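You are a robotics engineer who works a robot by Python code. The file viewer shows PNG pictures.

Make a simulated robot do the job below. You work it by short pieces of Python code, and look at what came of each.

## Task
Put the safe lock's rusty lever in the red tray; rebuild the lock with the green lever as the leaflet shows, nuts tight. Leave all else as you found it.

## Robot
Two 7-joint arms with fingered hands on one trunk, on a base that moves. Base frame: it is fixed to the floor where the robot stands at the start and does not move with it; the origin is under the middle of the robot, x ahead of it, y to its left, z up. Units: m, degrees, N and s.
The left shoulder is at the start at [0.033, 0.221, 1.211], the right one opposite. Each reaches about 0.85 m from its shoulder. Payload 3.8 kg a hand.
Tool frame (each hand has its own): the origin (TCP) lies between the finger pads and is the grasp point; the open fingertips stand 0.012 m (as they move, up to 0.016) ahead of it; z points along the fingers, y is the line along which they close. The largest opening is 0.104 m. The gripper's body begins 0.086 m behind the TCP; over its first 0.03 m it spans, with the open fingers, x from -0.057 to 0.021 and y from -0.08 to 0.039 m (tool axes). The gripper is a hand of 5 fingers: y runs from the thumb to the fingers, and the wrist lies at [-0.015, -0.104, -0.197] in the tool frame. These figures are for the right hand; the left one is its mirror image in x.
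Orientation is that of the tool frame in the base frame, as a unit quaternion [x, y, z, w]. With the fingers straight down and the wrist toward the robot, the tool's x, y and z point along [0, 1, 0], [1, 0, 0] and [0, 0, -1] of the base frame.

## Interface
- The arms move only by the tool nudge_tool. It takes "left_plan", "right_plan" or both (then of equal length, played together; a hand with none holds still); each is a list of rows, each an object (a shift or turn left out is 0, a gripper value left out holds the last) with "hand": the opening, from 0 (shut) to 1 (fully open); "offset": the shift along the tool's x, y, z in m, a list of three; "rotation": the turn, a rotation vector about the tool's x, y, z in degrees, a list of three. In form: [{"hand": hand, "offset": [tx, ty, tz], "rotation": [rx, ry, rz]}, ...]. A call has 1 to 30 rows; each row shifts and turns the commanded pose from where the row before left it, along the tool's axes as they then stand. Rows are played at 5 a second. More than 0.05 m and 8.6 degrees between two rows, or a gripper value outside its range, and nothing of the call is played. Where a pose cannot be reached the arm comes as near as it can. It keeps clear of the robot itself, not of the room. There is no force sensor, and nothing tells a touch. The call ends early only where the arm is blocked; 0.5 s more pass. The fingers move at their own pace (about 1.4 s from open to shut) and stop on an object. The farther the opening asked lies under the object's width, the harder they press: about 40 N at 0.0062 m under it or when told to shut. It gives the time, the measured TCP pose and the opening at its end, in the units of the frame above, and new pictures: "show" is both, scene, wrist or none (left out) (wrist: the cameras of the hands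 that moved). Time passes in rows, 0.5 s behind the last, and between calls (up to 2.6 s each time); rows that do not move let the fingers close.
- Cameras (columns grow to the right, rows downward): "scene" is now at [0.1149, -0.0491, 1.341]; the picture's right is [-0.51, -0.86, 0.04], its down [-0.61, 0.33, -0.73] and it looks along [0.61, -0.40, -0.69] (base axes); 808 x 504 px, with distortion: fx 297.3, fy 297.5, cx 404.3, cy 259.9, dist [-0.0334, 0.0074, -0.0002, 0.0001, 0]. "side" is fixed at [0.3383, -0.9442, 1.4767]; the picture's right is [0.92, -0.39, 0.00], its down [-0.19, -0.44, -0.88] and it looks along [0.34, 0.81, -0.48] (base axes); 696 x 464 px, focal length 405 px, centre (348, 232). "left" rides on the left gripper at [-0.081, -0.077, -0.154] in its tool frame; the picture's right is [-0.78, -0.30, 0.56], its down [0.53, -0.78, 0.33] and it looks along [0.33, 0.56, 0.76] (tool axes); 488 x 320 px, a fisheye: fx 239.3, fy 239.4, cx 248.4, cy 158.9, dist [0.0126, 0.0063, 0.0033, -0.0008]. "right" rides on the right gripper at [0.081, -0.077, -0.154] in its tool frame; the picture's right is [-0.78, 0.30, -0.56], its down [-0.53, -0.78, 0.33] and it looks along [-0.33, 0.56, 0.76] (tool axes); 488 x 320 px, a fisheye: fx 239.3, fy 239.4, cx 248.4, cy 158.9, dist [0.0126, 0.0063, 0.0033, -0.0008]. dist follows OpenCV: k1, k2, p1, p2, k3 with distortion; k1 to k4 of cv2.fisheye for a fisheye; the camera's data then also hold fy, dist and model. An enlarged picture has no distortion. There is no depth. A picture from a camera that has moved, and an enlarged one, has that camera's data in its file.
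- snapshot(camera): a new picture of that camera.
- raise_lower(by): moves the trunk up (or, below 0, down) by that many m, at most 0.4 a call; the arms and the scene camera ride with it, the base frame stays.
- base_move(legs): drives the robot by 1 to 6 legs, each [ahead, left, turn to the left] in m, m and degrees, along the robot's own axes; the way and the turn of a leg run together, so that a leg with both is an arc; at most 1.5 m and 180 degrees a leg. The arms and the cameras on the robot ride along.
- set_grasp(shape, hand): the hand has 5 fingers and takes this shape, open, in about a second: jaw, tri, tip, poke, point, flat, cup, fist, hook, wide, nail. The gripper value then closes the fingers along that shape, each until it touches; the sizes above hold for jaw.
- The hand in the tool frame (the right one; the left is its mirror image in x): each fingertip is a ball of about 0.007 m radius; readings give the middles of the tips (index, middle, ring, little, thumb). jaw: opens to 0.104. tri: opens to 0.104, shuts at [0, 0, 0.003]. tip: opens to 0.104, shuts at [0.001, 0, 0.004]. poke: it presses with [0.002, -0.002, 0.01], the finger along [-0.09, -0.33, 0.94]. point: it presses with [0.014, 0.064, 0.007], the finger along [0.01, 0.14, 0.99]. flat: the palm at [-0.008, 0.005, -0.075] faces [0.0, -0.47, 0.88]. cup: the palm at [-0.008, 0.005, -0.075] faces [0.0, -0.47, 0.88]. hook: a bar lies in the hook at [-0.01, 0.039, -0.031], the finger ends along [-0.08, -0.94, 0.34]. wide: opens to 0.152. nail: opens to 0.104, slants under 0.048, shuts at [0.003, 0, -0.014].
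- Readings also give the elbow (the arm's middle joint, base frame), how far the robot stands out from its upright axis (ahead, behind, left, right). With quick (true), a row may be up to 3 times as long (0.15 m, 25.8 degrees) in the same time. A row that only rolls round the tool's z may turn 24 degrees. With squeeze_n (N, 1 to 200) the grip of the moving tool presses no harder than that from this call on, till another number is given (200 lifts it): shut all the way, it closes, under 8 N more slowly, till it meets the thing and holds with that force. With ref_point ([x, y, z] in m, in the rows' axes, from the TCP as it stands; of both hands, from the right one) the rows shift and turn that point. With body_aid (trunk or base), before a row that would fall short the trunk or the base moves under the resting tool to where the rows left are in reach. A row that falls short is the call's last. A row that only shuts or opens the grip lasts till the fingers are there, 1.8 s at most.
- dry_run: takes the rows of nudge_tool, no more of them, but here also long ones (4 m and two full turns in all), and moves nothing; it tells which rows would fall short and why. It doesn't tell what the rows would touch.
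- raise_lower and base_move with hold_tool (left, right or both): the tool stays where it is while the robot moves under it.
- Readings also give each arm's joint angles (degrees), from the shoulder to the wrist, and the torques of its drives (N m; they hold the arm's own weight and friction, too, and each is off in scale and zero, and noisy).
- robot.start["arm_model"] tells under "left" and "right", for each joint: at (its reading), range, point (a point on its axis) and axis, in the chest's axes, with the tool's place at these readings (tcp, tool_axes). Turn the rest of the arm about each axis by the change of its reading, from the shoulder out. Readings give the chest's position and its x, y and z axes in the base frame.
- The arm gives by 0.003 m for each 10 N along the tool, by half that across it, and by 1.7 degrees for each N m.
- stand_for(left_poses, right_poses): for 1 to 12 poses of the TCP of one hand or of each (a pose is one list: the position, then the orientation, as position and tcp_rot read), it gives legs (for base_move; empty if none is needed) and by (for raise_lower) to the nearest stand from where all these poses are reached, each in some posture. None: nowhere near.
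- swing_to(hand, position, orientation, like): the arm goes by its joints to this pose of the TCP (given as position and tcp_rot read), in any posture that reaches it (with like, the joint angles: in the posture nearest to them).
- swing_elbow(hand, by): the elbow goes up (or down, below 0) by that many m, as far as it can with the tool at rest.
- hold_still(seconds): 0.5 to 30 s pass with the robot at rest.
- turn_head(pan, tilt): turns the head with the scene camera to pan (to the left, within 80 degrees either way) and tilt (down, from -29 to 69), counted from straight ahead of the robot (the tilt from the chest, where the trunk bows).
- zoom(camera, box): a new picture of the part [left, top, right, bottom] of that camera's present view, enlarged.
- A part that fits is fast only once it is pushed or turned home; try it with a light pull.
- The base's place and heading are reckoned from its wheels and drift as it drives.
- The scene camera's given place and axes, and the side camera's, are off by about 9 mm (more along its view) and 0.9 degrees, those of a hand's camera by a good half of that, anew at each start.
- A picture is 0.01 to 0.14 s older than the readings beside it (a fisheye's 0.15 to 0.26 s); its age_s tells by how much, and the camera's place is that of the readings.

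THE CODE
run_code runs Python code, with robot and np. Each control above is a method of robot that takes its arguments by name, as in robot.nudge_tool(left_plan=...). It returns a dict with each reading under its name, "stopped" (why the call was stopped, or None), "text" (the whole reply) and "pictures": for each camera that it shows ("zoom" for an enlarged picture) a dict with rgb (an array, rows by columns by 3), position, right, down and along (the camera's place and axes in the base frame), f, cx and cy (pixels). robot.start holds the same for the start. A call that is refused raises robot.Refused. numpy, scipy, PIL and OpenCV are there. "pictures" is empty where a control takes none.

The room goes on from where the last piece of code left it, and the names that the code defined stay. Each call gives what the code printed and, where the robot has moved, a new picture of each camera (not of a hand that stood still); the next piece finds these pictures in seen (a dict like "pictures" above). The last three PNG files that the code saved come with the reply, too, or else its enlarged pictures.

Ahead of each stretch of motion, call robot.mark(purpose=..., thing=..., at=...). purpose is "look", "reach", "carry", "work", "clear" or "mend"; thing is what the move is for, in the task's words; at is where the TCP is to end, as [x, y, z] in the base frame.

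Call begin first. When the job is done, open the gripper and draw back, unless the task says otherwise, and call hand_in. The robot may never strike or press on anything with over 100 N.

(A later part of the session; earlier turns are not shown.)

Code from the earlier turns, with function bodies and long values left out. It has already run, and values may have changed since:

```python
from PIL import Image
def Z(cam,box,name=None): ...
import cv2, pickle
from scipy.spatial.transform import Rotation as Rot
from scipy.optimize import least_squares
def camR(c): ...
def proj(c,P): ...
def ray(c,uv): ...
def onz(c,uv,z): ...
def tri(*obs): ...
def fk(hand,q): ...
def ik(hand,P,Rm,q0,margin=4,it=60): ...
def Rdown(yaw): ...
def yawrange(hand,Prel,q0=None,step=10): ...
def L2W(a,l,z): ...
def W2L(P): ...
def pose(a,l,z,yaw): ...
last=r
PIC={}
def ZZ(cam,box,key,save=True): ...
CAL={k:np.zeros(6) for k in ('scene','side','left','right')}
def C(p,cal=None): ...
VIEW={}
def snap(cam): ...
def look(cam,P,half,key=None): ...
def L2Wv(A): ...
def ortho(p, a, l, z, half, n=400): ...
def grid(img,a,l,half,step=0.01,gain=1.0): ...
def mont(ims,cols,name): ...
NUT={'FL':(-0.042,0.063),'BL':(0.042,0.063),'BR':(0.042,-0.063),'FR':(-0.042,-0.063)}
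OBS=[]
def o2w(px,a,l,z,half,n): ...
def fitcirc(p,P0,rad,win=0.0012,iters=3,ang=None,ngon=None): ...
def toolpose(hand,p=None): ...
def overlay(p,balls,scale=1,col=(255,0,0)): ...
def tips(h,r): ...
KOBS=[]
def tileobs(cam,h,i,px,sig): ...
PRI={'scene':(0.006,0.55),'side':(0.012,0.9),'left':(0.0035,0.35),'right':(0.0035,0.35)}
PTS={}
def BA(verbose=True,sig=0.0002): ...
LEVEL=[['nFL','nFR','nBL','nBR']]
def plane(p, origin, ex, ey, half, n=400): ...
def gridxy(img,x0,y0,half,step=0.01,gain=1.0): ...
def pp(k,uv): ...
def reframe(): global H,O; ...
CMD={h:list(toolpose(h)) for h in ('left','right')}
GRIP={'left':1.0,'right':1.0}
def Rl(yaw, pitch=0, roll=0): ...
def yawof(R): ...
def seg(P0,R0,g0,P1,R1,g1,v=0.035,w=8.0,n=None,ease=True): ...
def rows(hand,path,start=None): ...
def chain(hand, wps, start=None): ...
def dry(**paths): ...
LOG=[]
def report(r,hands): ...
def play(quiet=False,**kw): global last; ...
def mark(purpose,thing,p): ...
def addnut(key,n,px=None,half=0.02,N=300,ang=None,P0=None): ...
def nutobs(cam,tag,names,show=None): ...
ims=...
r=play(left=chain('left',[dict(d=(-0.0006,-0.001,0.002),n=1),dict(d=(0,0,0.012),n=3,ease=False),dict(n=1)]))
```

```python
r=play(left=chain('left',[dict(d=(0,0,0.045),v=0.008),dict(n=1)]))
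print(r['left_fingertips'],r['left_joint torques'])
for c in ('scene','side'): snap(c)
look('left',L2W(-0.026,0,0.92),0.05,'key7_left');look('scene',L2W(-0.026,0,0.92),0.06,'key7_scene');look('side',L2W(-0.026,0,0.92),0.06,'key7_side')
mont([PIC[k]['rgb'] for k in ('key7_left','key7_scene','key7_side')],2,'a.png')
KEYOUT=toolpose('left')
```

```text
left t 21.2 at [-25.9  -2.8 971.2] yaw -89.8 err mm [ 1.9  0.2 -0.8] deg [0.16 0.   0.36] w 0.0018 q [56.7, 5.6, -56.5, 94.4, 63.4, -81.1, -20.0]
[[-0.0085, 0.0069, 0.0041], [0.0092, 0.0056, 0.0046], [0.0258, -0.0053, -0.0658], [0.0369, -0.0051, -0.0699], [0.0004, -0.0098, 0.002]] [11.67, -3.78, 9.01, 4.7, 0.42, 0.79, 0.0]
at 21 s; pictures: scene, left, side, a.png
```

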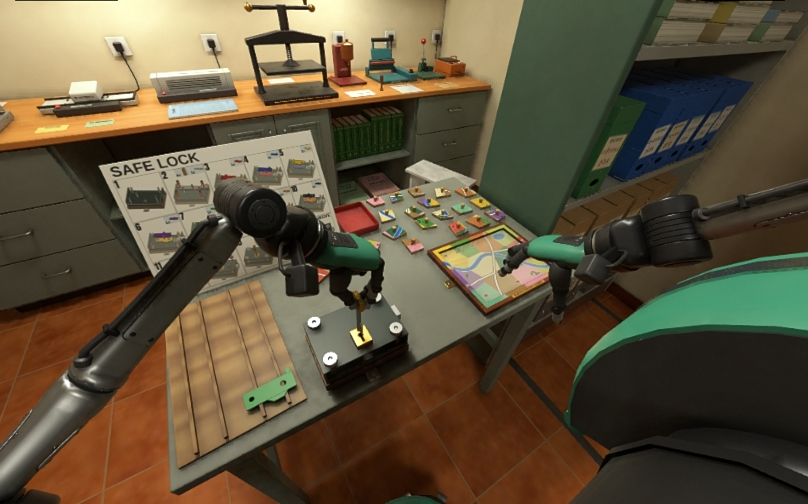

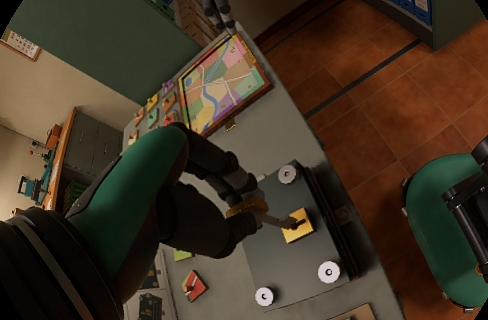

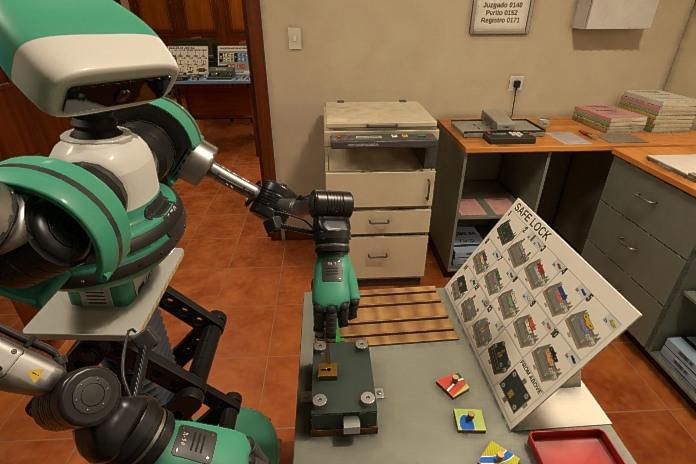

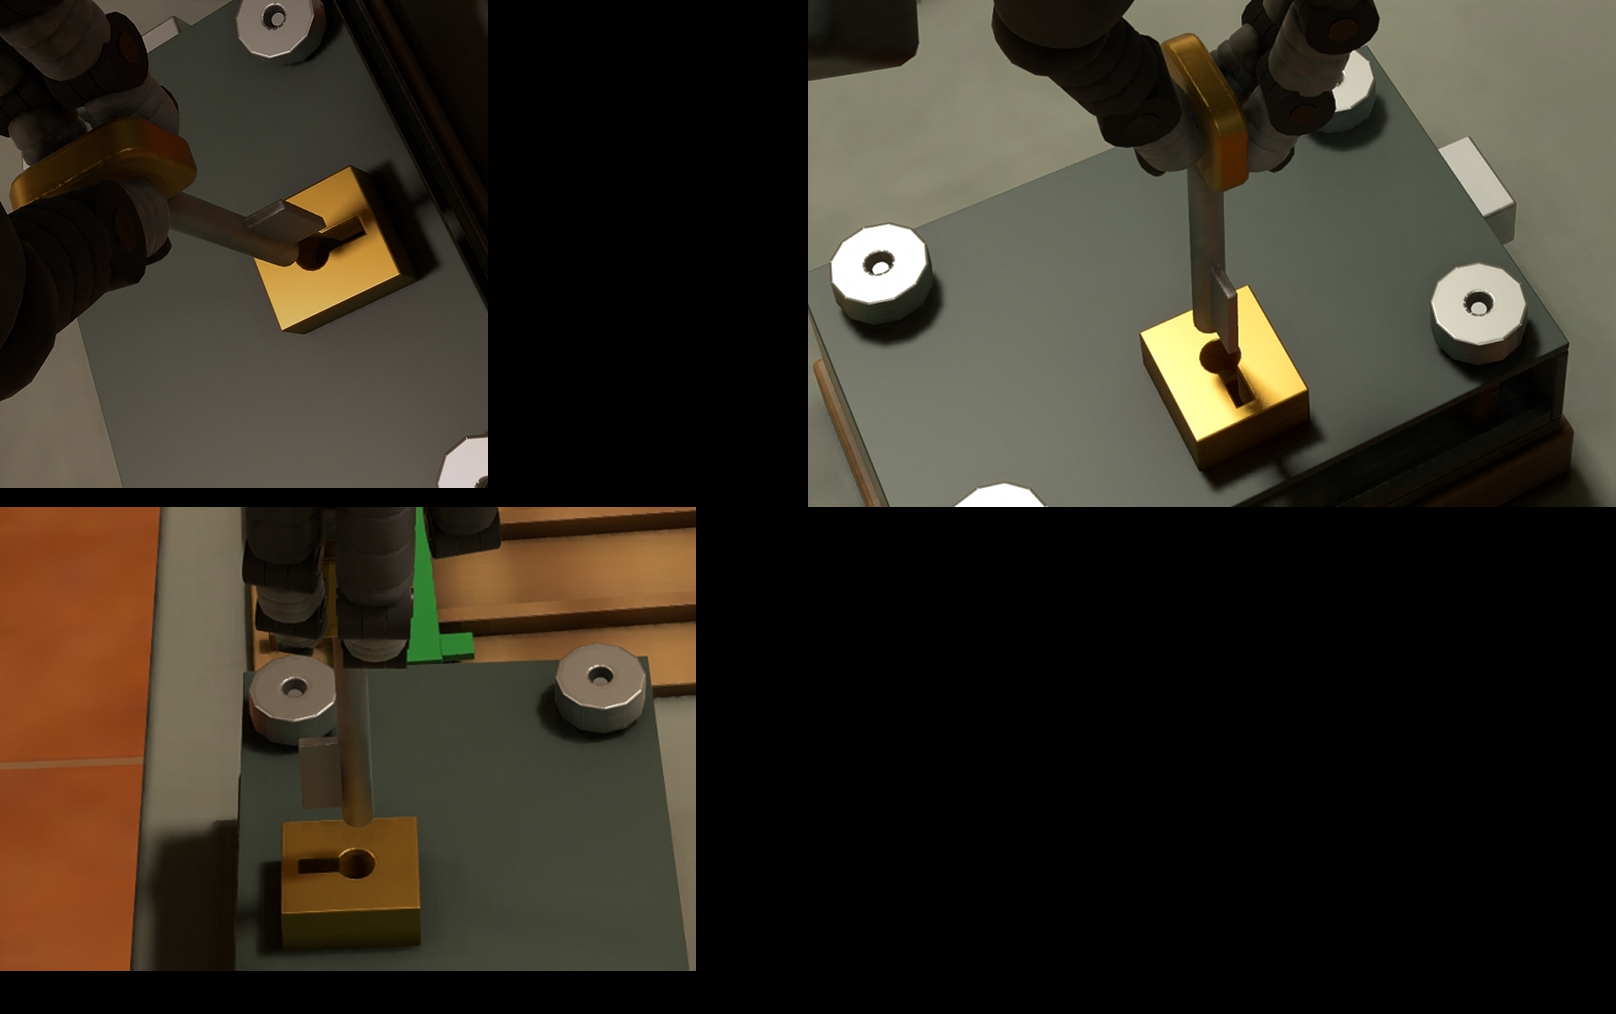

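```python
PARK=(-0.03,0.42,0.99)
def sweep(n,y0,y1,step=20):
    a,l,zz=W2L(PTS['n'+n])
    p=[(CMD['right'][0],CMD['right'][1],0.5),(L2W(a,l,0.92),Rl(0),0.5),(L2W(a,l,0.874),Rl(0),0.5)]
    ys=list(np.arange(-step,y0-1,-step)) ; ys+=list(np.arange(ys[-1]+2*step,y1+1,step))
    p+=[(L2W(a,l,0.874),Rl(y),0.5) for y in ys]
    pl=[(L2W(*PARK),Rl(-90),0.0)]*len(p)
    r=robot.dry_run(right_plan=rows('right',p),left_plan=rows('left',pl)); print(n,{i+4:y for i,y in enumerate(ys)}); print(r['text'])
for n in NUT: sweep(n,-100,200)
```

```text
FL {4: np.int64(-20), 5: np.int64(-40), 6: np.int64(-60), 7: np.int64(-80), 8: np.int64(-100), 9: np.int64(-60), 10: np.int64(-40), 11: np.int64(-20), 12: np.int64(0), 13: np.int64(20), 14: np.int64(40), 15: np.int64(60), 16: np.int64(80), 17: np.int64(100), 18: np.int64(120), 19: np.int64(140), 20: np.int64(160), 21: np.int64(180), 22: np.int64(200)}
right hand would fall short: row 2, 3, 4, 5, 6, 7, 8, 9, 10, 11, 12, 13 (row 2: joint 4 at its end (1 is at the shoulder); short by 0.338 m and 0.0 degrees; the last pose is in reach with the trunk moved by 0.15 m; with body_aid the robot looks for a place from which the rows are in reach)
left fingertips at the last pose, as now bent (base frame): [[0.635, -0.037, 0.987], [0.652, -0.043, 0.987], [0.67, -0.038, 1.056], [0.682, -0.041, 1.061], [0.648, -0.025, 0.989]]
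right fingertips at the last pose, as now bent (base frame): [[0.458, -0.373, 0.871], [0.457, -0.356, 0.871], [0.457, -0.339, 0.875], [0.459, -0.324, 0.894], [0.575, -0.366, 0.873]]
BL {4: np.int64(-20), 5: np.int64(-40), 6: np.int64(-60), 7: np.int64(-80), 8: np.int64(-100), 9: np.int64(-60), 10: np.int64(-40), 11: np.int64(-20), 12: np.int64(0), 13: np.int64(20), 14: np.int64(40), 15: np.int64(60), 16: np.int64(80), 17: np.int64(100), 18: np.int64(120), 19: np.int64(140), 20: np.int64(160), 21: np.int64(180), 22: np.int64(200)}
right hand would fall short: row 2, 3, 4 (row 2: joint 4 at its end (1 is at the shoulder); short by 0.367 m and 0.0 degrees; another posture of the arm reaches the last pose; with body_aid the robot looks for a place from which the rows are in reach)
left fingertips at the last pose, as now bent (base frame): [[0.635, -0.037, 0.987], [0.652, -0.043, 0.987], [0.67, -0.038, 1.056], [0.682, -0.041, 1.061], [0.648, -0.025, 0.989]]
right fingertips at the last pose, as now bent (base frame): [[0.537, -0.401, 0.872], [0.536, -0.384, 0.871], [0.536, -0.367, 0.875], [0.537, -0.352, 0.894], [0.654, -0.394, 0.873]]
BR {4: np.int64(-20), 5: np.int64(-40), 6: np.int64(-60), 7: np.int64(-80), 8: np.int64(-100), 9: np.int64(-60), 10: np.int64(-40), 11: np.int64(-20), 12: np.int64(0), 13: np.int64(20), 14: np.int64(40), 15: np.int64(60), 16: np.int64(80), 17: np.int64(100), 18: np.int64(120), 19: np.int64(140), 20: np.int64(160), 21: np.int64(180), 22: np.int64(200)}
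every row is in reach
left fingertips at the last pose, as now bent (base frame): [[0.635, -0.037, 0.987], [0.652, -0.043, 0.987], [0.67, -0.038, 1.056], [0.682, -0.041, 1.061], [0.648, -0.025, 0.989]]
right fingertips at the last pose, as now bent (base frame): [[0.494, -0.521, 0.871], [0.493, -0.504, 0.87], [0.493, -0.487, 0.874], [0.495, -0.472, 0.893], [0.611, -0.514, 0.872]]
FR {4: np.int64(-20), 5: np.int64(-40), 6: np.int64(-60), 7: np.int64(-80), 8: np.int64(-100), 9: np.int64(-60), 10: np.int64(-40), 11: np.int64(-20), 12: np.int64(0), 13: np.int64(20), 14: np.int64(40), 15: np.int64(60), 16: np.int64(80), 17: np.int64(100), 18: np.int64(120), 19: np.int64(140), 20: np.int64(160), 21: np.int64(180), 22: np.int64(200)}
right hand would fall short: row 2, 3, 4, 5, 6, 7, 8, 9 (row 2: joint 4 at its end (1 is at the shoulder); short by 0.218 m and 0.0 degrees; the last pose is in reach with the trunk moved by -0.05 m; with body_aid the robot looks for a place from which the rows are in reach)
left fingertips at the last pose, as now bent (base frame): [[0.635, -0.037, 0.987], [0.652, -0.043, 0.987], [0.67, -0.038, 1.056], [0.682, -0.041, 1.061], [0.648, -0.025, 0.989]]
right fingertips at the last pose, as now bent (base frame): [[0.416, -0.493, 0.871], [0.414, -0.476, 0.87], [0.414, -0.459, 0.874], [0.416, -0.445, 0.893], [0.533, -0.486, 0.872]]
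at 21 s; pictures: scene, side
```

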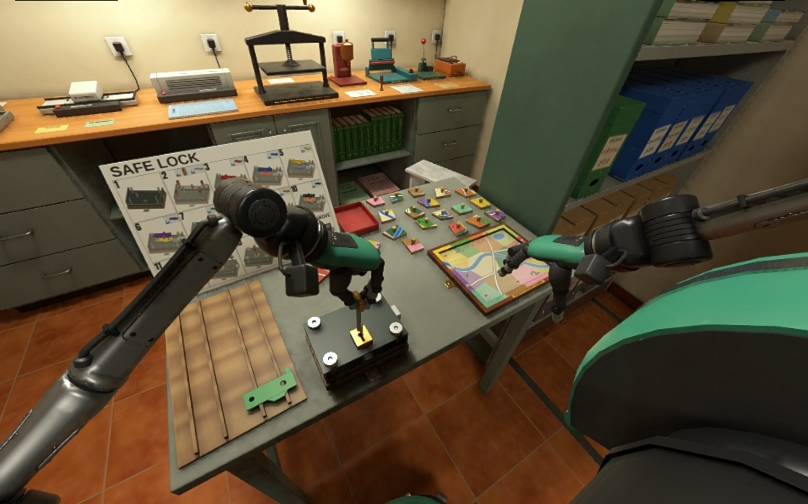

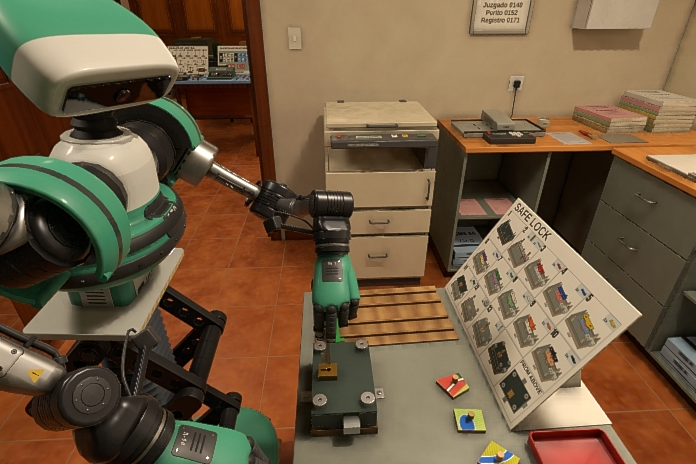

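```python
def sweep(n,y0,y1,step=20):
    a,l,zz=W2L(PTS['n'+n])
    p=[(L2W(0.0,-0.18,0.95),Rl(0),0.5),(L2W(0.042,-0.064,0.92),Rl(0),0.5),(L2W(a,l,0.92),Rl(0),0.5),(L2W(a,l,0.874),Rl(0),0.5)]
    ys=list(range(-step,y0-1,-step)) ; ys+=list(range(ys[-1]+2*step,y1+1,step))
    p+=[(L2W(a,l,0.874),Rl(y),0.5) for y in ys]
    pl=[(L2W(*PARK),Rl(-90),0.0)]*len(p)
    r=robot.dry_run(right_plan=rows('right',p),left_plan=rows('left',pl)); print(n,{i+5:y for i,y in enumerate(ys)}); print(r['text'].split('\nleft fing')[0])
for n in NUT: sweep(n,-100,220)
# my own model: joint angles along the sweep
def chest():
    return np.array([0.1785,-0.1594,1.213]) if 0 else np.array(last['chest position']), np.array(last['chest axes']).T
cp,cR=chest(); print(cR@np.array([1,0,0]))
```

```text
FL {5: -20, 6: -40, 7: -60, 8: -80, 9: -100, 10: -60, 11: -40, 12: -20, 13: 0, 14: 20, 15: 40, 16: 60, 17: 80, 18: 100, 19: 120, 20: 140, 21: 160, 22: 180, 23: 200, 24: 220}
right hand would fall short: row 9, 10 (row 9: joint 6, 7 at its end (1 is at the shoulder); short by 0.001 m and 13.0 degrees; the last pose is in reach with the trunk moved by 0.15 m; with body_aid the robot looks for a place from which the rows are in reach)
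BL {5: -20, 6: -40, 7: -60, 8: -80, 9: -100, 10: -60, 11: -40, 12: -20, 13: 0, 14: 20, 15: 40, 16: 60, 17: 80, 18: 100, 19: 120, 20: 140, 21: 160, 22: 180, 23: 200, 24: 220}
every row is in reach
BR {5: -20, 6: -40, 7: -60, 8: -80, 9: -100, 10: -60, 11: -40, 12: -20, 13: 0, 14: 20, 15: 40, 16: 60, 17: 80, 18: 100, 19: 120, 20: 140, 21: 160, 22: 180, 23: 200, 24: 220}
every row is in reach
FR {5: -20, 6: -40, 7: -60, 8: -80, 9: -100, 10: -60, 11: -40, 12: -20, 13: 0, 14: 20, 15: 40, 16: 60, 17: 80, 18: 100, 19: 120, 20: 140, 21: 160, 22: 180, 23: 200, 24: 220}
every row is in reach
[ 0.9411 -0.3287 -0.0788]
at 21 s; pictures: scene, side
```

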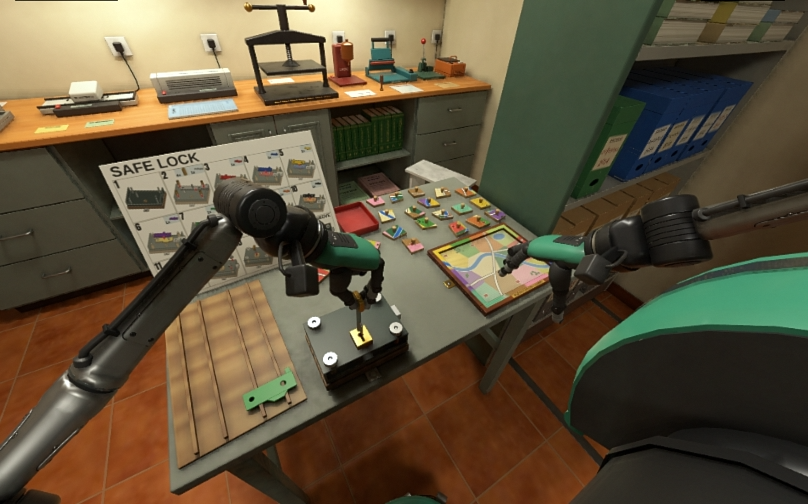

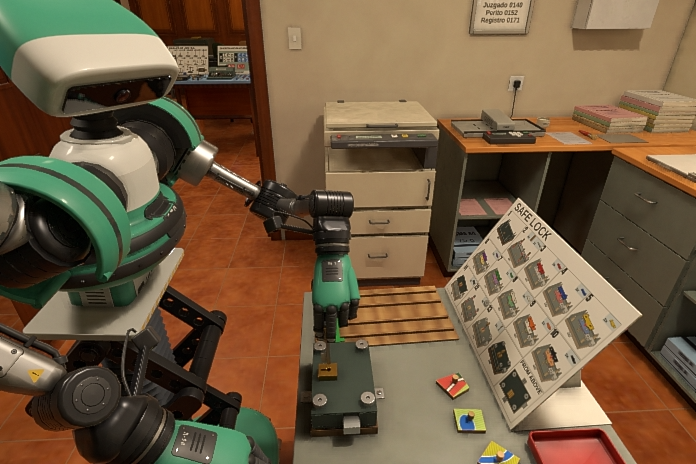

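```python
from scipy.interpolate import PchipInterpolator
def smooth(hand,wps,v=0.035,w=8.0,start=None,n=None,rad=0.02,vend=None):
    # one flowing path through lock-frame waypoints (p,yaw,g): corners rounded, eased at both ends
    P0,R0=start or CMD[hand]; y0=YAW[hand] if start is None else yawof(R0)
    X=[np.r_[W2L(P0),y0,GRIP[hand]]]
    for wp in wps:
        X.append(np.r_[wp[0],X[-1][3] if wp[1] is None else wp[1],X[-1][4] if wp[2] is None else wp[2]])
    X=np.array(X,float); D=np.diff(X,axis=0)
    vs=[wp[3] if len(wp)>3 else v for wp in wps]
    T=np.array([max(np.linalg.norm(d[:3])/vv,abs(d[3])/w,1e-3) for d,vv in zip(D,vs)]); t=np.r_[0,np.cumsum(T)]
    tt=np.arange(-1.5,t[-1]+1.5,0.02); Y=np.stack([np.interp(tt,t,X[:,k]) for k in range(5)],1)
    K=np.ones(75)/75; Y=np.stack([np.convolve(np.pad(Y[:,k],37,'edge'),K,'valid') for k in range(5)],1)
    N=n or int(np.ceil(t[-1]+1.5)); s=np.linspace(-0.75,t[-1]+0.75,N+1)[1:]
    Zs=np.stack([np.interp(s,tt,Y[:,k]) for k in range(5)],1); Zs[-1]=X[-1]
    NEXTYAW[hand]=X[-1][3]
    return [(L2W(*z[:3]),Rl(z[3]),z[4]) for z in Zs]
YAW={'left':-90.,'right':0.}; NEXTYAW={}
def unwrap(hand,path):
    y=YAW[hand]
    for P,R,g in path: y+=(yawof(R)-y+180)%360-180
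    return y
_play=play
def play(**kw):
    ys={h:unwrap(h,kw[h]) for h in ('left','right') if h in kw}
    r=_play(**kw); YAW.update(ys); return r
def hold(path,k=1): return path+[path[-1]]*k
def NP(n): return W2L(PTS['n'+n])
a,l,_=NP('BR')
mark("reach","nut at the back right",(a,l,0.874))
r=robot.set_grasp(shape="tri",hand="right"); print(r['right_fingertips'])
pl=smooth('left',[((-0.028,0.0,0.99),None,None),(PARK,None,None)])
pr=smooth('right',[((0.0,-0.18,0.95),-5,0.7),((a,l,0.915),-30,0.42)],n=len(pl))
dry(left=pl,right=pr)
r=play(left=hold(pl,2),right=hold(pr,2)); print(r['right_fingertips'],r['right_elbow'])
for c in ('scene','side'): snap(c)
def nutview(cam,tag,names):
    ims=[]
    for n in names:
        a,l,zz=NP(n); z=look(cam,PTS['n'+n],0.025,f'{cam}{tag}_{n}'); ims.append(grid(ortho(z,a,l,zz,0.02,300),a,l,0.02))
    return ims
mont(nutview('right',6,NUT)+nutview('left',6,NUT)+nutview('scene',6,NUT),4,'a.png')
```

```text
[[0.0092, 0.0582, 0.0033], [-0.0087, 0.059, 0.0046], [-0.0244, -0.0067, -0.0529], [-0.0372, -0.0092, -0.0572], [0.0008, -0.0589, 0.0018]]
every row is in reach
left fingertips at the last pose, as now bent (base frame): [[0.634, -0.037, 0.987], [0.65, -0.043, 0.987], [0.67, -0.039, 1.057], [0.682, -0.041, 1.061], [0.648, -0.025, 0.989]]
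right fingertips at the last pose, as now bent (base frame): [[0.597, -0.553, 0.913], [0.584, -0.566, 0.911], [0.529, -0.526, 0.969], [0.518, -0.532, 0.972], [0.514, -0.47, 0.914]]
left t 26.3 at [-30.8 419.7 989.5] yaw -89.9 err mm [-0.8 -0.3 -0.5] deg [ 0.21 -0.01  0.09] w 0.0012 q [26.9, 65.6, -14.4, 109.9, 104.4, -88.9, -60.2]
right t 26.3 at [ 42.2 -65.2 915.8] yaw -30.3 err mm [ 0.4 -1.5  0.8] deg [ 0.2  -0.11 -0.25] w 0.0431 q [-54.5, 136.4, 37.4, 122.9, 53.6, -65.7, 119.3]
[[0.0091, 0.0293, 0.0047], [-0.009, 0.0286, 0.0043], [-0.0253, -0.007, -0.0544], [-0.037, -0.0073, -0.061], [0.0002, -0.0306, 0.0035]] [0.2723, -0.624, 1.3047]
at 26 s; pictures: scene, right, left, side, a.png
```

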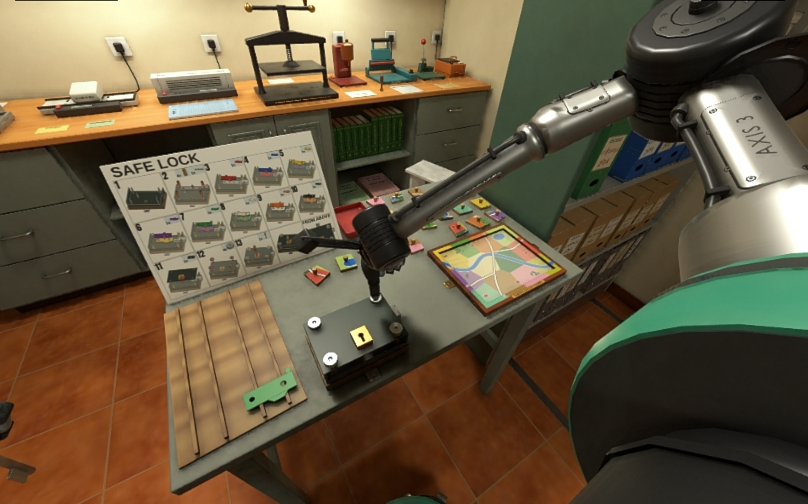

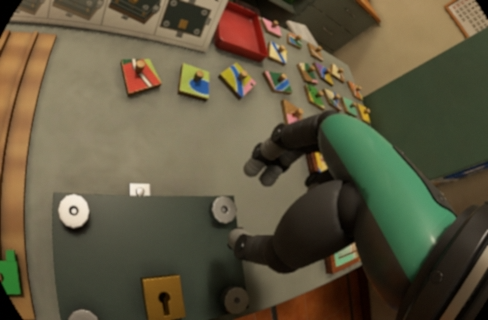

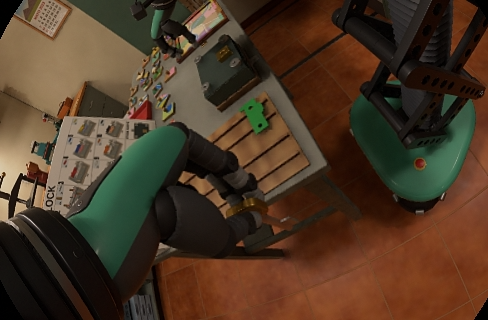

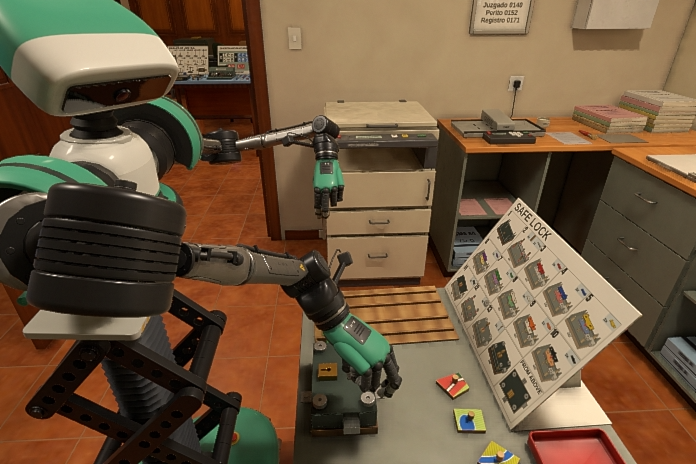

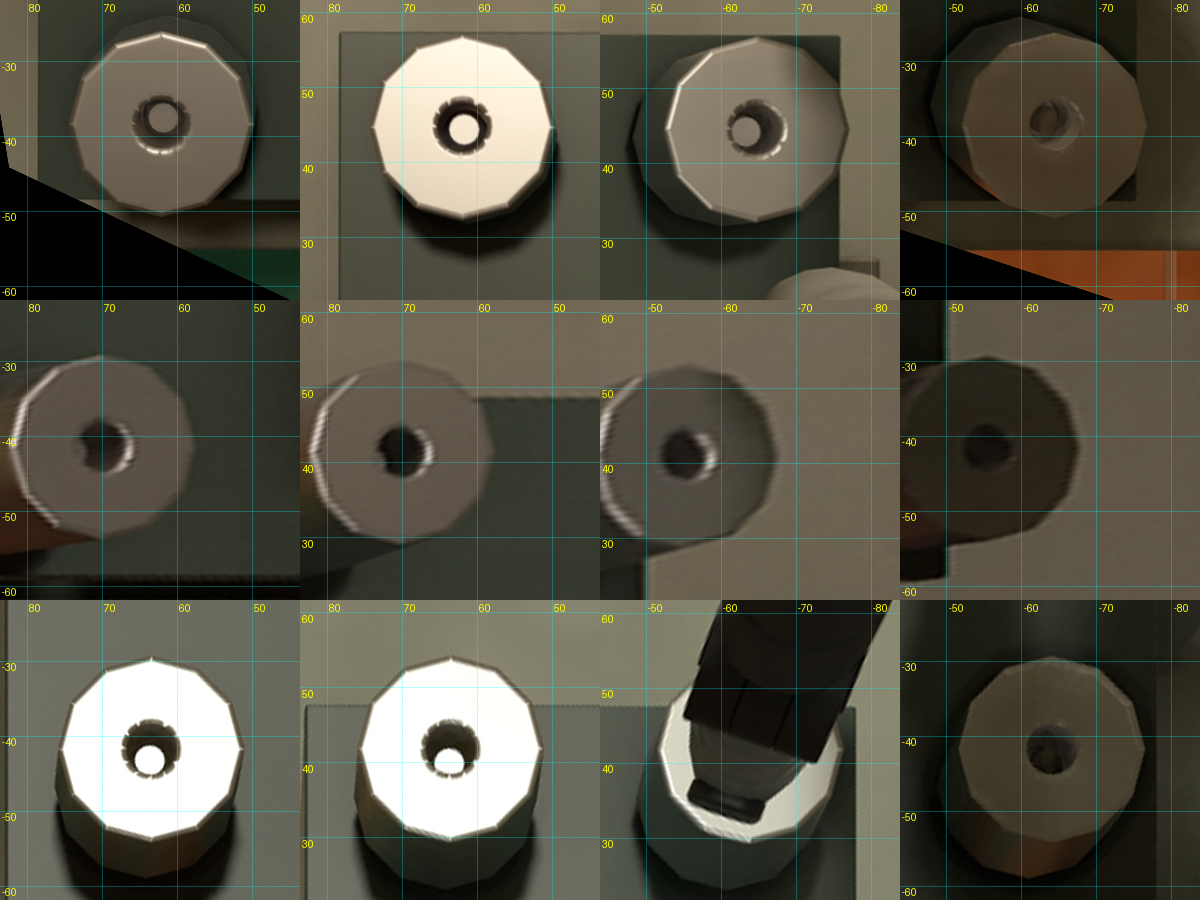

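```python
addnut('right6_FL','FL',(163,124.5));addnut('right6_BL','BL',(163,127));addnut('right6_BR','BR',(157,129.5));addnut('right6_FR','FR',(154,125))
addnut('left6_FL','FL',(102,147));addnut('left6_BL','BL',(101,151));addnut('left6_BR','BR',(87,154))
for n in ('FL','BL','FR'): addnut('scene6_'+n,n)
def SIG(k): return 0.001 if k.split('_')[0] in ('left1','right1','scene1') else 0.0006 if k.startswith('left2') else 0.0002
import inspect
def BA(verbose=True):
    cams=list(CAL); names=sorted({o[1] for o in OBS})
    for n in names:
        if n not in PTS:
            ob=[(C(PIC[k]),uv) for k,m,uv in OBS if m==n]; PTS[n]=tri(*ob)[0]
    x0=np.concatenate([CAL[c] for c in cams]+[PTS[n] for n in names])
    def res(x,split=False):
        cal={c:x[6*i:6*i+6] for i,c in enumerate(cams)}; P={n:x[24+3*i:27+3*i] for i,n in enumerate(names)}
        cc={}
        def e(k,X,uv):
            if k not in cc: cc[k]=C(PIC[k],cal)
            c=cc[k]; d=(X-c['position']); zc=d@c['along']
            return (proj(c,X)[0]-uv)/c['f']*zc*zc/np.linalg.norm(d)
        r1=[e(k,P[n],uv) for k,n,uv in OBS]; r2=[e(k,X,uv) for k,X,uv,s in KOBS]
        if split: return r1,r2
        r=[a/SIG(o[0]) for a,o in zip(r1,OBS)]+[a/o[3] for a,o in zip(r2,KOBS)]
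        for c in cams: r.append(cal[c][:3]/PRI[c][0]/np.array([1,1,1.6])); r.append(cal[c][3:]/np.radians(PRI[c][1]))
        for grp in LEVEL:
            zs=np.array([P[n][2] for n in grp if n in P])
            if len(zs)>1: r.append((zs-zs.mean())/0.0001)
        return np.concatenate(r)
    f=least_squares(res,x0,x_scale=0.001,loss='soft_l1',f_scale=2.0,max_nfev=25)
    cov=np.linalg.pinv(f.jac.T@f.jac); sd=np.sqrt(np.diag(cov))
    for i,c in enumerate(cams):
        CAL[c]=f.x[6*i:6*i+6].copy()
        if verbose: print(c,np.round(CAL[c][:3]*1000,1),np.round(np.degrees(CAL[c][3:]),2),'sd',np.round(sd[6*i:6*i+3]*1000,1),np.round(np.degrees(sd[6*i+3:6*i+6]),2))
    for i,n in enumerate(names):
        PTS[n]=f.x[24+3*i:27+3*i].copy()
        if verbose: print(n,np.round(W2L(PTS[n])*1000,1),'sd',np.round(sd[24+3*i:27+3*i]*1000,1))
    r1,r2=res(f.x,True)
    print('rms mm',np.sqrt(np.mean(np.square(r1)))*1000,'worst',[(OBS[i][0],np.round(r1[i]*1000,2)) for i in np.argsort([-np.linalg.norm(a) for a in r1])[:5]])
    if verbose: print('known',[(o[0],np.round(a*1000,1)) for o,a in zip(KOBS,r2)])
KOBS[:]=[(k,X,uv,max(s,0.002)) if 'side' in k or 'scene' in k else (k,X,uv,s) for k,X,uv,s in KOBS]
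BA(); reframe()
T=tips('right',last); ims=[]
for i,cam in enumerate(('right','side','left')):
    z=look(cam,T[[0,1,4]].mean(0)-[0,0,0.01],0.055,f'tip6_{cam}'); Image.fromarray(overlay(z,[(t,0.007) for t in T[[0,1,4]]])).save('abc'[i]+'.png'); print(cam,proj(C(z),T[[0,1,4]]))
```

```text
right6_FL FL [-38.3  62.  873.9] [0.17 0.06 0.  ] 11.68 0.16
right6_BL BL [ 44.9  62.1 873.8] [0.2  0.09 0.  ] 11.52 0.11
right6_BR BR [ 44.6 -64.8 873.8] [ 0.07 -0.07  0.  ] 11.98 0.13
right6_FR FR [-38.5 -64.3 873.8] [0.01 0.04 0.  ] 12.09 0.1
left6_FL FL [-41.3  70.2 873.9] [0.23 0.08 0.  ] 12.0 0.14
left6_BL BL [ 41.6  70.3 873.8] [0.08 0.13 0.  ] 11.89 0.2
left6_BR BR [ 40.8 -55.  873.8] [-0.21  0.51  0.  ] 12.09 0.24
scene6_FL FL [-41.7  63.6 873.9] [ 0.07 -0.18  0.  ] 11.53 0.09
scene6_BL BL [ 41.9  63.7 873.8] [ 0.08 -0.1   0.  ] 11.57 0.12
scene6_FR FR [-41.7 -63.9 873.8] [ 0.   -0.26  0.  ] 12.16 0.1
scene [ 1.2 -0.5 -3.7] [-0.09  0.01 -0.24] sd [2.8 2.9 1.4] [0.3  0.27 0.14]
side [-3.9  0.8  3.3] [-0.92 -0.17 -0.11] sd [3.3 3.8 1.9] [0.24 0.19 0.21]
left [ 2.8 -4.9 -4.4] [ 0.24 -0.5  -0.49] sd [0.8 0.8 0.8] [0.09 0.1  0.09]
right [-4.4  0.1  7.2] [-0.73  0.4  -0.04] sd [1.1 0.9 1. ] [0.18 0.27 0.13]
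nBL [ 43.3  63.3 872.6] sd [0.5 0.4 1. ]
nBR [ 42.6 -65.2 872.7] sd [0.5 0.5 1. ]
nFL [-40.9  63.5 872.7] sd [0.5 0.5 1. ]
nFR [-41.4 -64.9 872.7] sd [0.5 0.5 1. ]
rms mm 0.37876876994218084 worst [('right1_FR', array([1.27, 0.07])), ('right1_BR', array([1.2 , 0.28])), ('left1_BL', array([ 0.23, -1.2 ])), ('left1_FL', array([-0.02, -1.04])), ('right1_FL', array([ 1.03, -0.09]))]
known [('tip1_left_left_0', array([-0.1,  1.3])), ('tip1_left_left_4', array([-1.9, -1.2])), ('tip1_right_right_0', array([-0.8, -1.5])), ('tip1_right_right_4', array([-0.2, -0.4])), ('tip1_side_left_0', array([0.4, 1. ])), ('tip1_side_left_4', array([ 2.2, -0.3])), ('tip1_scene_left_4', array([ 0.8, -1.7])), ('tip1_scene_right_0', array([-2.3, -0.1])), ('tip1_scene_right_4', array([-2.6, -1.1]))]
O [ 0.5332 -0.4409] H -19.623608351965373 {'FL': array([-42.1,  64.1, 872.7]), 'BL': array([ 42.1,  64.3, 872.6]), 'BR': array([ 42. , -64.2, 872.7]), 'FR': array([-42. , -64.2, 872.7])}
right [[262.8836 133.1265]
 [318.4066 172.2763]
 [216.2118 386.0126]]
side [[449.2948 207.987 ]
 [414.3175 267.4069]
 [186.477  133.9023]]
left [[182.8615 282.2716]
 [197.7611 234.5778]
 [318.0299 186.4955]]
at 26 s; pictures: a.png, b.png, c.png
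```

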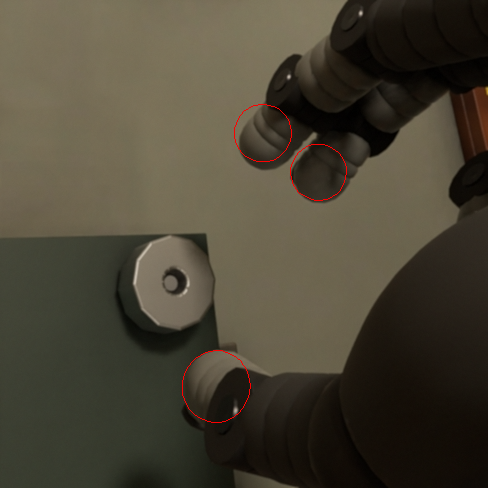

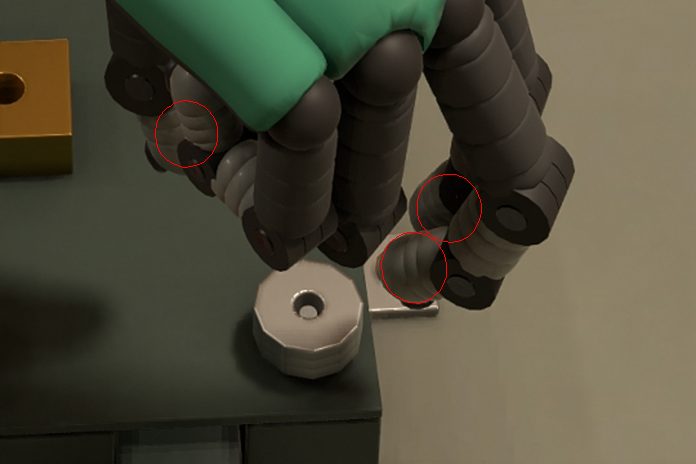

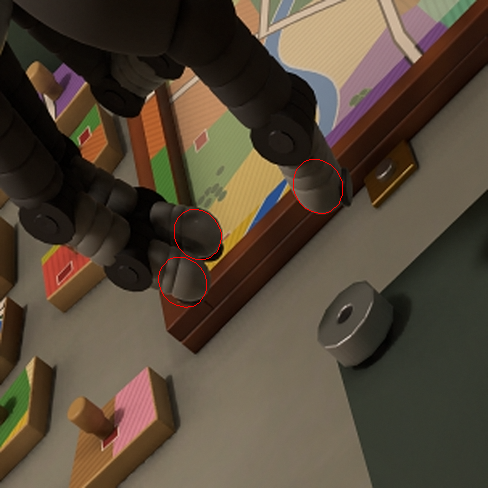

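```python
a,l,_=NP('BR')
r=play(right=chain('right',[dict(p=(a,l+0.0007,0.8715),yaw=-30,v=0.015),dict(g=0.0,n=1),dict(n=1)]),squeeze_n=35); print(r['right_fingertips'],r['right_joint torques'])
def views(P,half,tag,cams=('right','left','side'),balls=None,name='a.png',gain=1.3):
    ims=[]
    for cam in cams:
        snap(cam); z=look(cam,P,half,f'{tag}_{cam}')
        im=overlay(z,balls) if balls else z['rgb']
        uv=proj(C(z),P)[0]; d=np.array(P)-z['position']; s=z['f']*half*np.linalg.norm(d)/(d@z['along'])**2*0.85; N=500
        M=np.array([[N/2/s,0,N/2-uv[0]*N/2/s],[0,N/2/s,N/2-uv[1]*N/2/s]]); im=cv2.warpAffine(im,M,(N,N),flags=cv2.INTER_CUBIC)
        ims.append(np.clip(255*(im/255.)**(1/gain),0,255).astype(np.uint8))
    if name: mont(ims,len(ims) if len(ims)<4 else 2,name)
    return ims
views(PTS['nBR'],0.04,'g7',balls=[(t,0.007) for t in tips('right',last)[[0,1,4]]])
```

```text
right t 29.4 at [ 41.2 -62.1 871.6] yaw -29.8 err mm [-0.8  1.4  0.1] deg [ 0.38 -0.01  0.16] w 0.0091 q [-61.3, 139.2, 36.5, 119.5, 48.0, -63.8, 124.1]
[[0.0092, 0.0125, 0.0038], [-0.0092, 0.0079, 0.0032], [-0.0251, -0.0075, -0.0561], [-0.0366, -0.0079, -0.0633], [0.0011, -0.0121, 0.0026]] [8.79, 1.48, 4.48, -1.99, -0.63, -0.5, 0.14]
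at 30 s; pictures: scene, right, side, a.png
```

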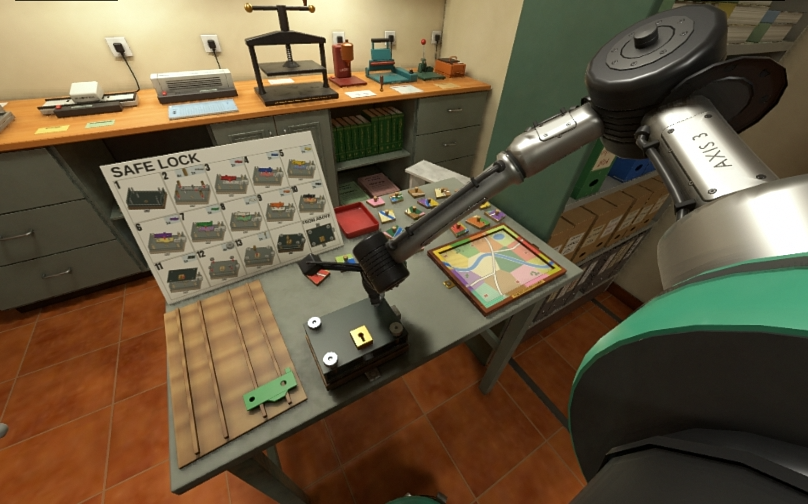

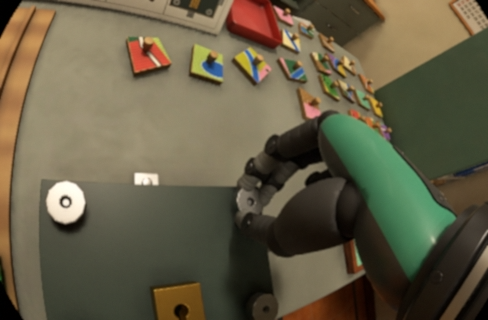

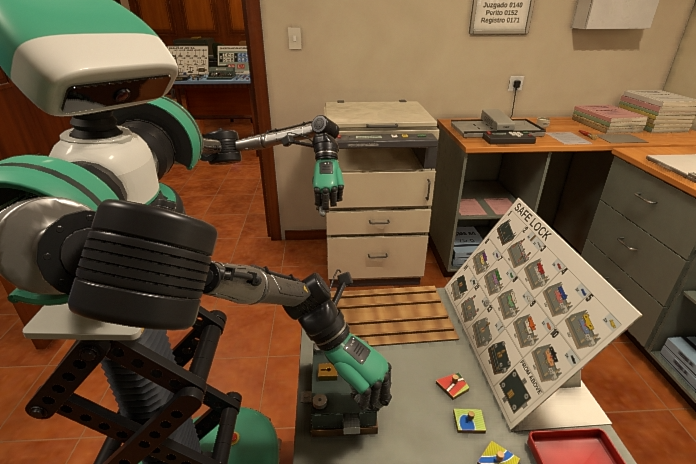

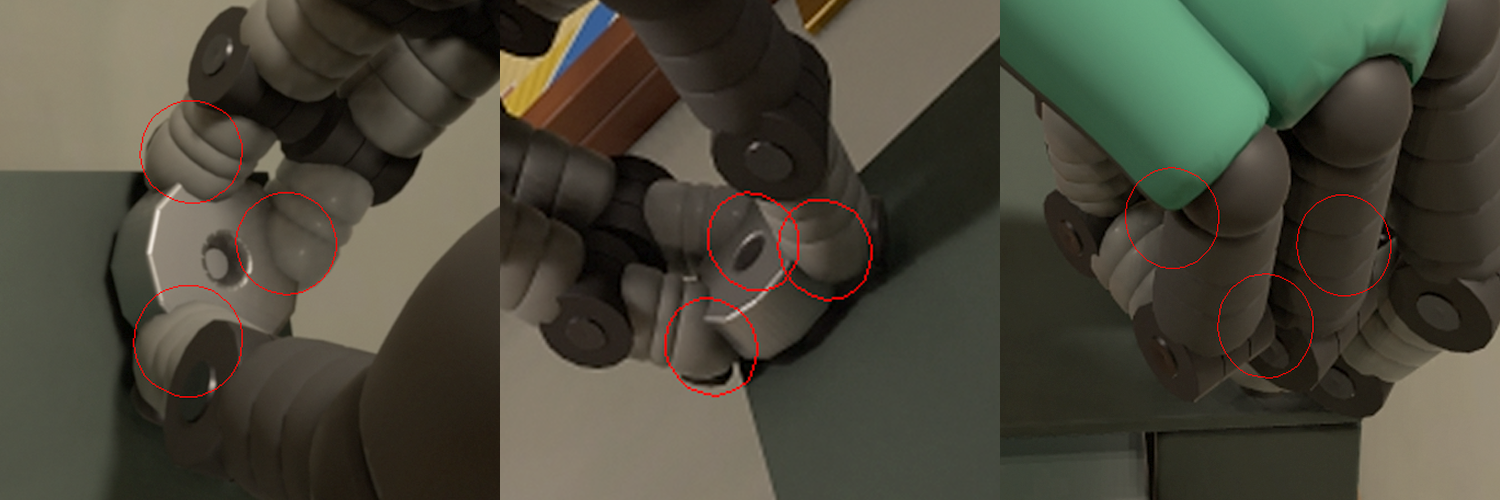

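```python
views(PTS['nBR'],0.025,'g8',cams=('right','left','scene'),gain=1.8)
print(LOG[-1])
P,R=toolpose('right'); print((PTS['nBR']-P)@R)
a,l,zz=NP('BR'); mont([grid(ortho(PIC['g8_right'],a,l,zz,0.02,500),a,l,0.02,0.005,gain=1.8)],1,'b.png')
```

```text
time: 29.4
left_position: [0.6444, -0.0341, 0.9912]
left_tcp_rot: [0.986, -0.167, 0.0, -0.001]
left_gripper_width: 0.0002
left_shape: tri
left_fingertips: [[-0.0041, -0.0126, -0.0025], [0.01, -0.0147, -0.0067], [0.025, -0.0031, -0.0661], [0.0369, -0.0051, -0.0699], [-0.0006, 0.026, -0.0138]]
left_joint angles: [26.9, 65.6, -14.4, 110.0, 104.4, -88.9, -60.2]
left_joint torques: [8.18, 6.97, 10.45, 2.3, 0.83, 0.33, -0.04]
left_elbow: [0.4488, 0.263, 1.1044]
right_position: [0.5532, -0.5147, 0.8723]
right_tcp_rot: [0.938, 0.346, 0.001, -0.001]
right_gripper_width: 0.0091
right_shape: tri
right_fingertips: [[0.0092, 0.0125, 0.0038], [-0.0092, 0.0079, 0.0032], [-0.0251, -0.0075, -0.0561], [-0.0366, -0.0079, -0.0633], [0.0011, -0.0121, 0.0026]]
right_joint angles: [-61.3, 139.2, 36.5, 119.5, 48.0, -63.8, 124.1]
right_joint torques: [8.79, 1.48, 4.48, -1.99, -0.63, -0.5, 0.14]
right_elbow: [0.2927, -0.6183, 1.2854]
right joints allow a turn about the tool's z of: [20.0, -150.0]
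trunk travel left (down, up): [-0.285, 0.171]
robot x, y, heading: [0.184, -0.1602, -19.4]
stands out: [0.508, 0.373, 0.56, 0.476]
chest position: [0.1773, -0.1575, 1.2143]
chest axes: [[0.9412, -0.3289, -0.0779], [0.3298, 0.944, -0.0002], [0.0736, -0.0255, 0.997]]
head pan, tilt: [-31.0, 39.6]
[-0.0014  0.0018 -0.0011]
at 30 s; pictures: a.png, b.png
```

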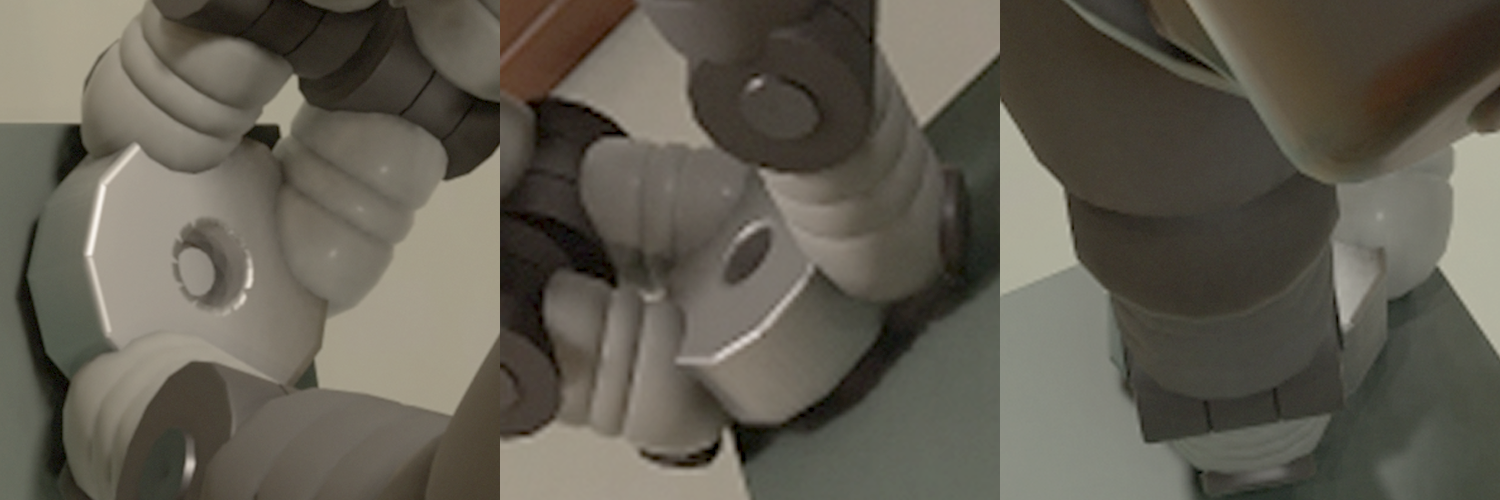

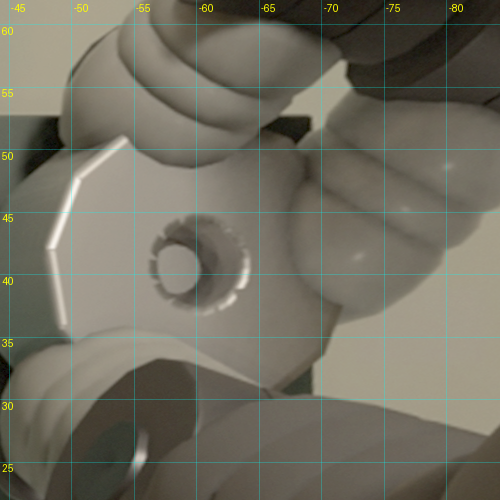

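```python
p=snap('left'); Image.fromarray(p['rgb']).resize((976,640),Image.BICUBIC).save('a.png')
Z('side',[270,150,390,260],'b.png')
print(LOG[-2])
mont(nutview('right',8,['BL','BR','FR'])+nutview('left',8,['FL','BL','BR']),3,'c.png')
```

```text
time: 26.3
left_position: [0.6447, -0.0342, 0.9909]
left_tcp_rot: [0.986, -0.167, 0.0, -0.001]
left_gripper_width: 0.0012
left_shape: tri
left_fingertips: [[-0.0085, 0.0069, 0.0041], [0.0081, 0.0064, 0.0041], [0.025, -0.0031, -0.0661], [0.0369, -0.0051, -0.0699], [0.0004, -0.0098, 0.002]]
left_joint angles: [26.9, 65.6, -14.4, 109.9, 104.4, -88.9, -60.2]
left_joint torques: [8.48, 6.59, 10.48, 2.68, 0.97, 0.38, 0.0]
left_elbow: [0.4488, 0.263, 1.1044]
right_position: [0.5505, -0.5152, 0.9156]
right_tcp_rot: [0.939, 0.345, 0.001, -0.002]
right_gripper_width: 0.0431
right_shape: tri
right_fingertips: [[0.0091, 0.0293, 0.0047], [-0.009, 0.0286, 0.0043], [-0.0253, -0.007, -0.0544], [-0.037, -0.0073, -0.061], [0.0002, -0.0306, 0.0035]]
right_joint angles: [-54.5, 136.4, 37.4, 122.9, 53.6, -65.7, 119.3]
right_joint torques: [8.7, 1.52, 5.4, -0.82, -0.55, -0.28, 0.05]
right_elbow: [0.2723, -0.624, 1.3047]
left joints allow a turn about the tool's z of: [130.0, -210.0]
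right joints allow a turn about the tool's z of: [40.0, -70.0]
trunk travel left (down, up): [-0.285, 0.171]
robot x, y, heading: [0.184, -0.1602, -19.4]
stands out: [0.519, 0.373, 0.56, 0.486]
chest position: [0.1777, -0.1577, 1.2144]
chest axes: [[0.9412, -0.3288, -0.0782], [0.3298, 0.9441, -0.0001], [0.0739, -0.0257, 0.9969]]
head pan, tilt: [-31.0, 39.6]
at 30 s; pictures: a.png, b.png, c.png
```

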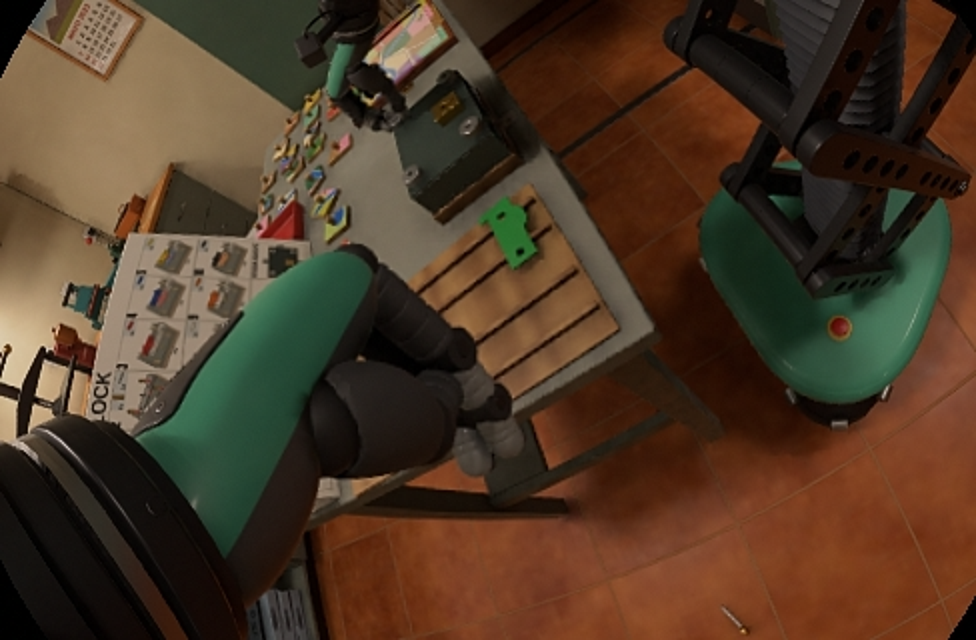

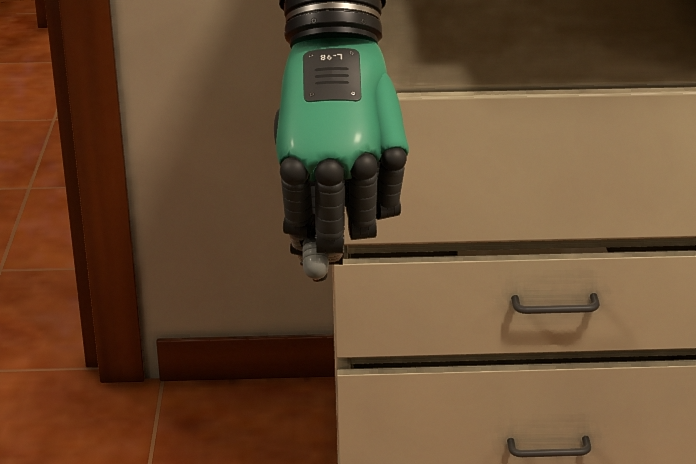

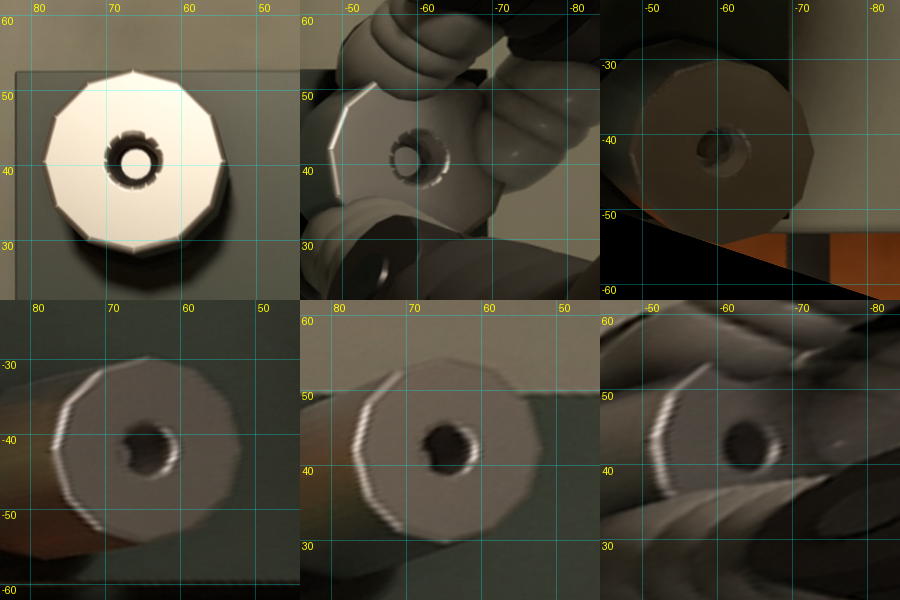

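```python
p=VIEW['left']; K=onz(C(p),(368,310),0.004); print(K,W2L(K))
z=look('left',K,0.1,'floor1'); Image.fromarray(z['rgb']).save('a.png')
for cam in ('side','scene'): print(cam,proj(C(VIEW[cam]),K))
for zz in (0.01,0.03,0.06,0.1,0.15):
  for pitch in (0,-28):
    R=Rdown(0)@Rot.from_euler('x',-pitch,degrees=True).as_matrix()
    r=robot.stand_for(left_poses=[[float(K[0]),float(K[1]),zz]+[float(x) for x in Rot.from_matrix(R).as_quat()]]); print(zz,pitch,r['text'].replace('\n',' '))
```

```text
[0.8611 0.185  0.004 ] [0.0986 0.6996 0.004 ]
side [[359.197  382.2443]]
scene [[164.7217 540.203 ]]
0.01 0 legs: None by: None
0.01 -28 legs: None by: None
0.03 0 legs: None by: None
0.03 -28 legs: None by: None
0.06 0 legs: None by: None
0.06 -28 legs: None by: None
0.1 0 legs: None by: None
0.1 -28 legs: None by: None
0.15 0 legs: None by: None
0.15 -28 legs: None by: None
at 30 s; pictures: scene, side, a.png
```

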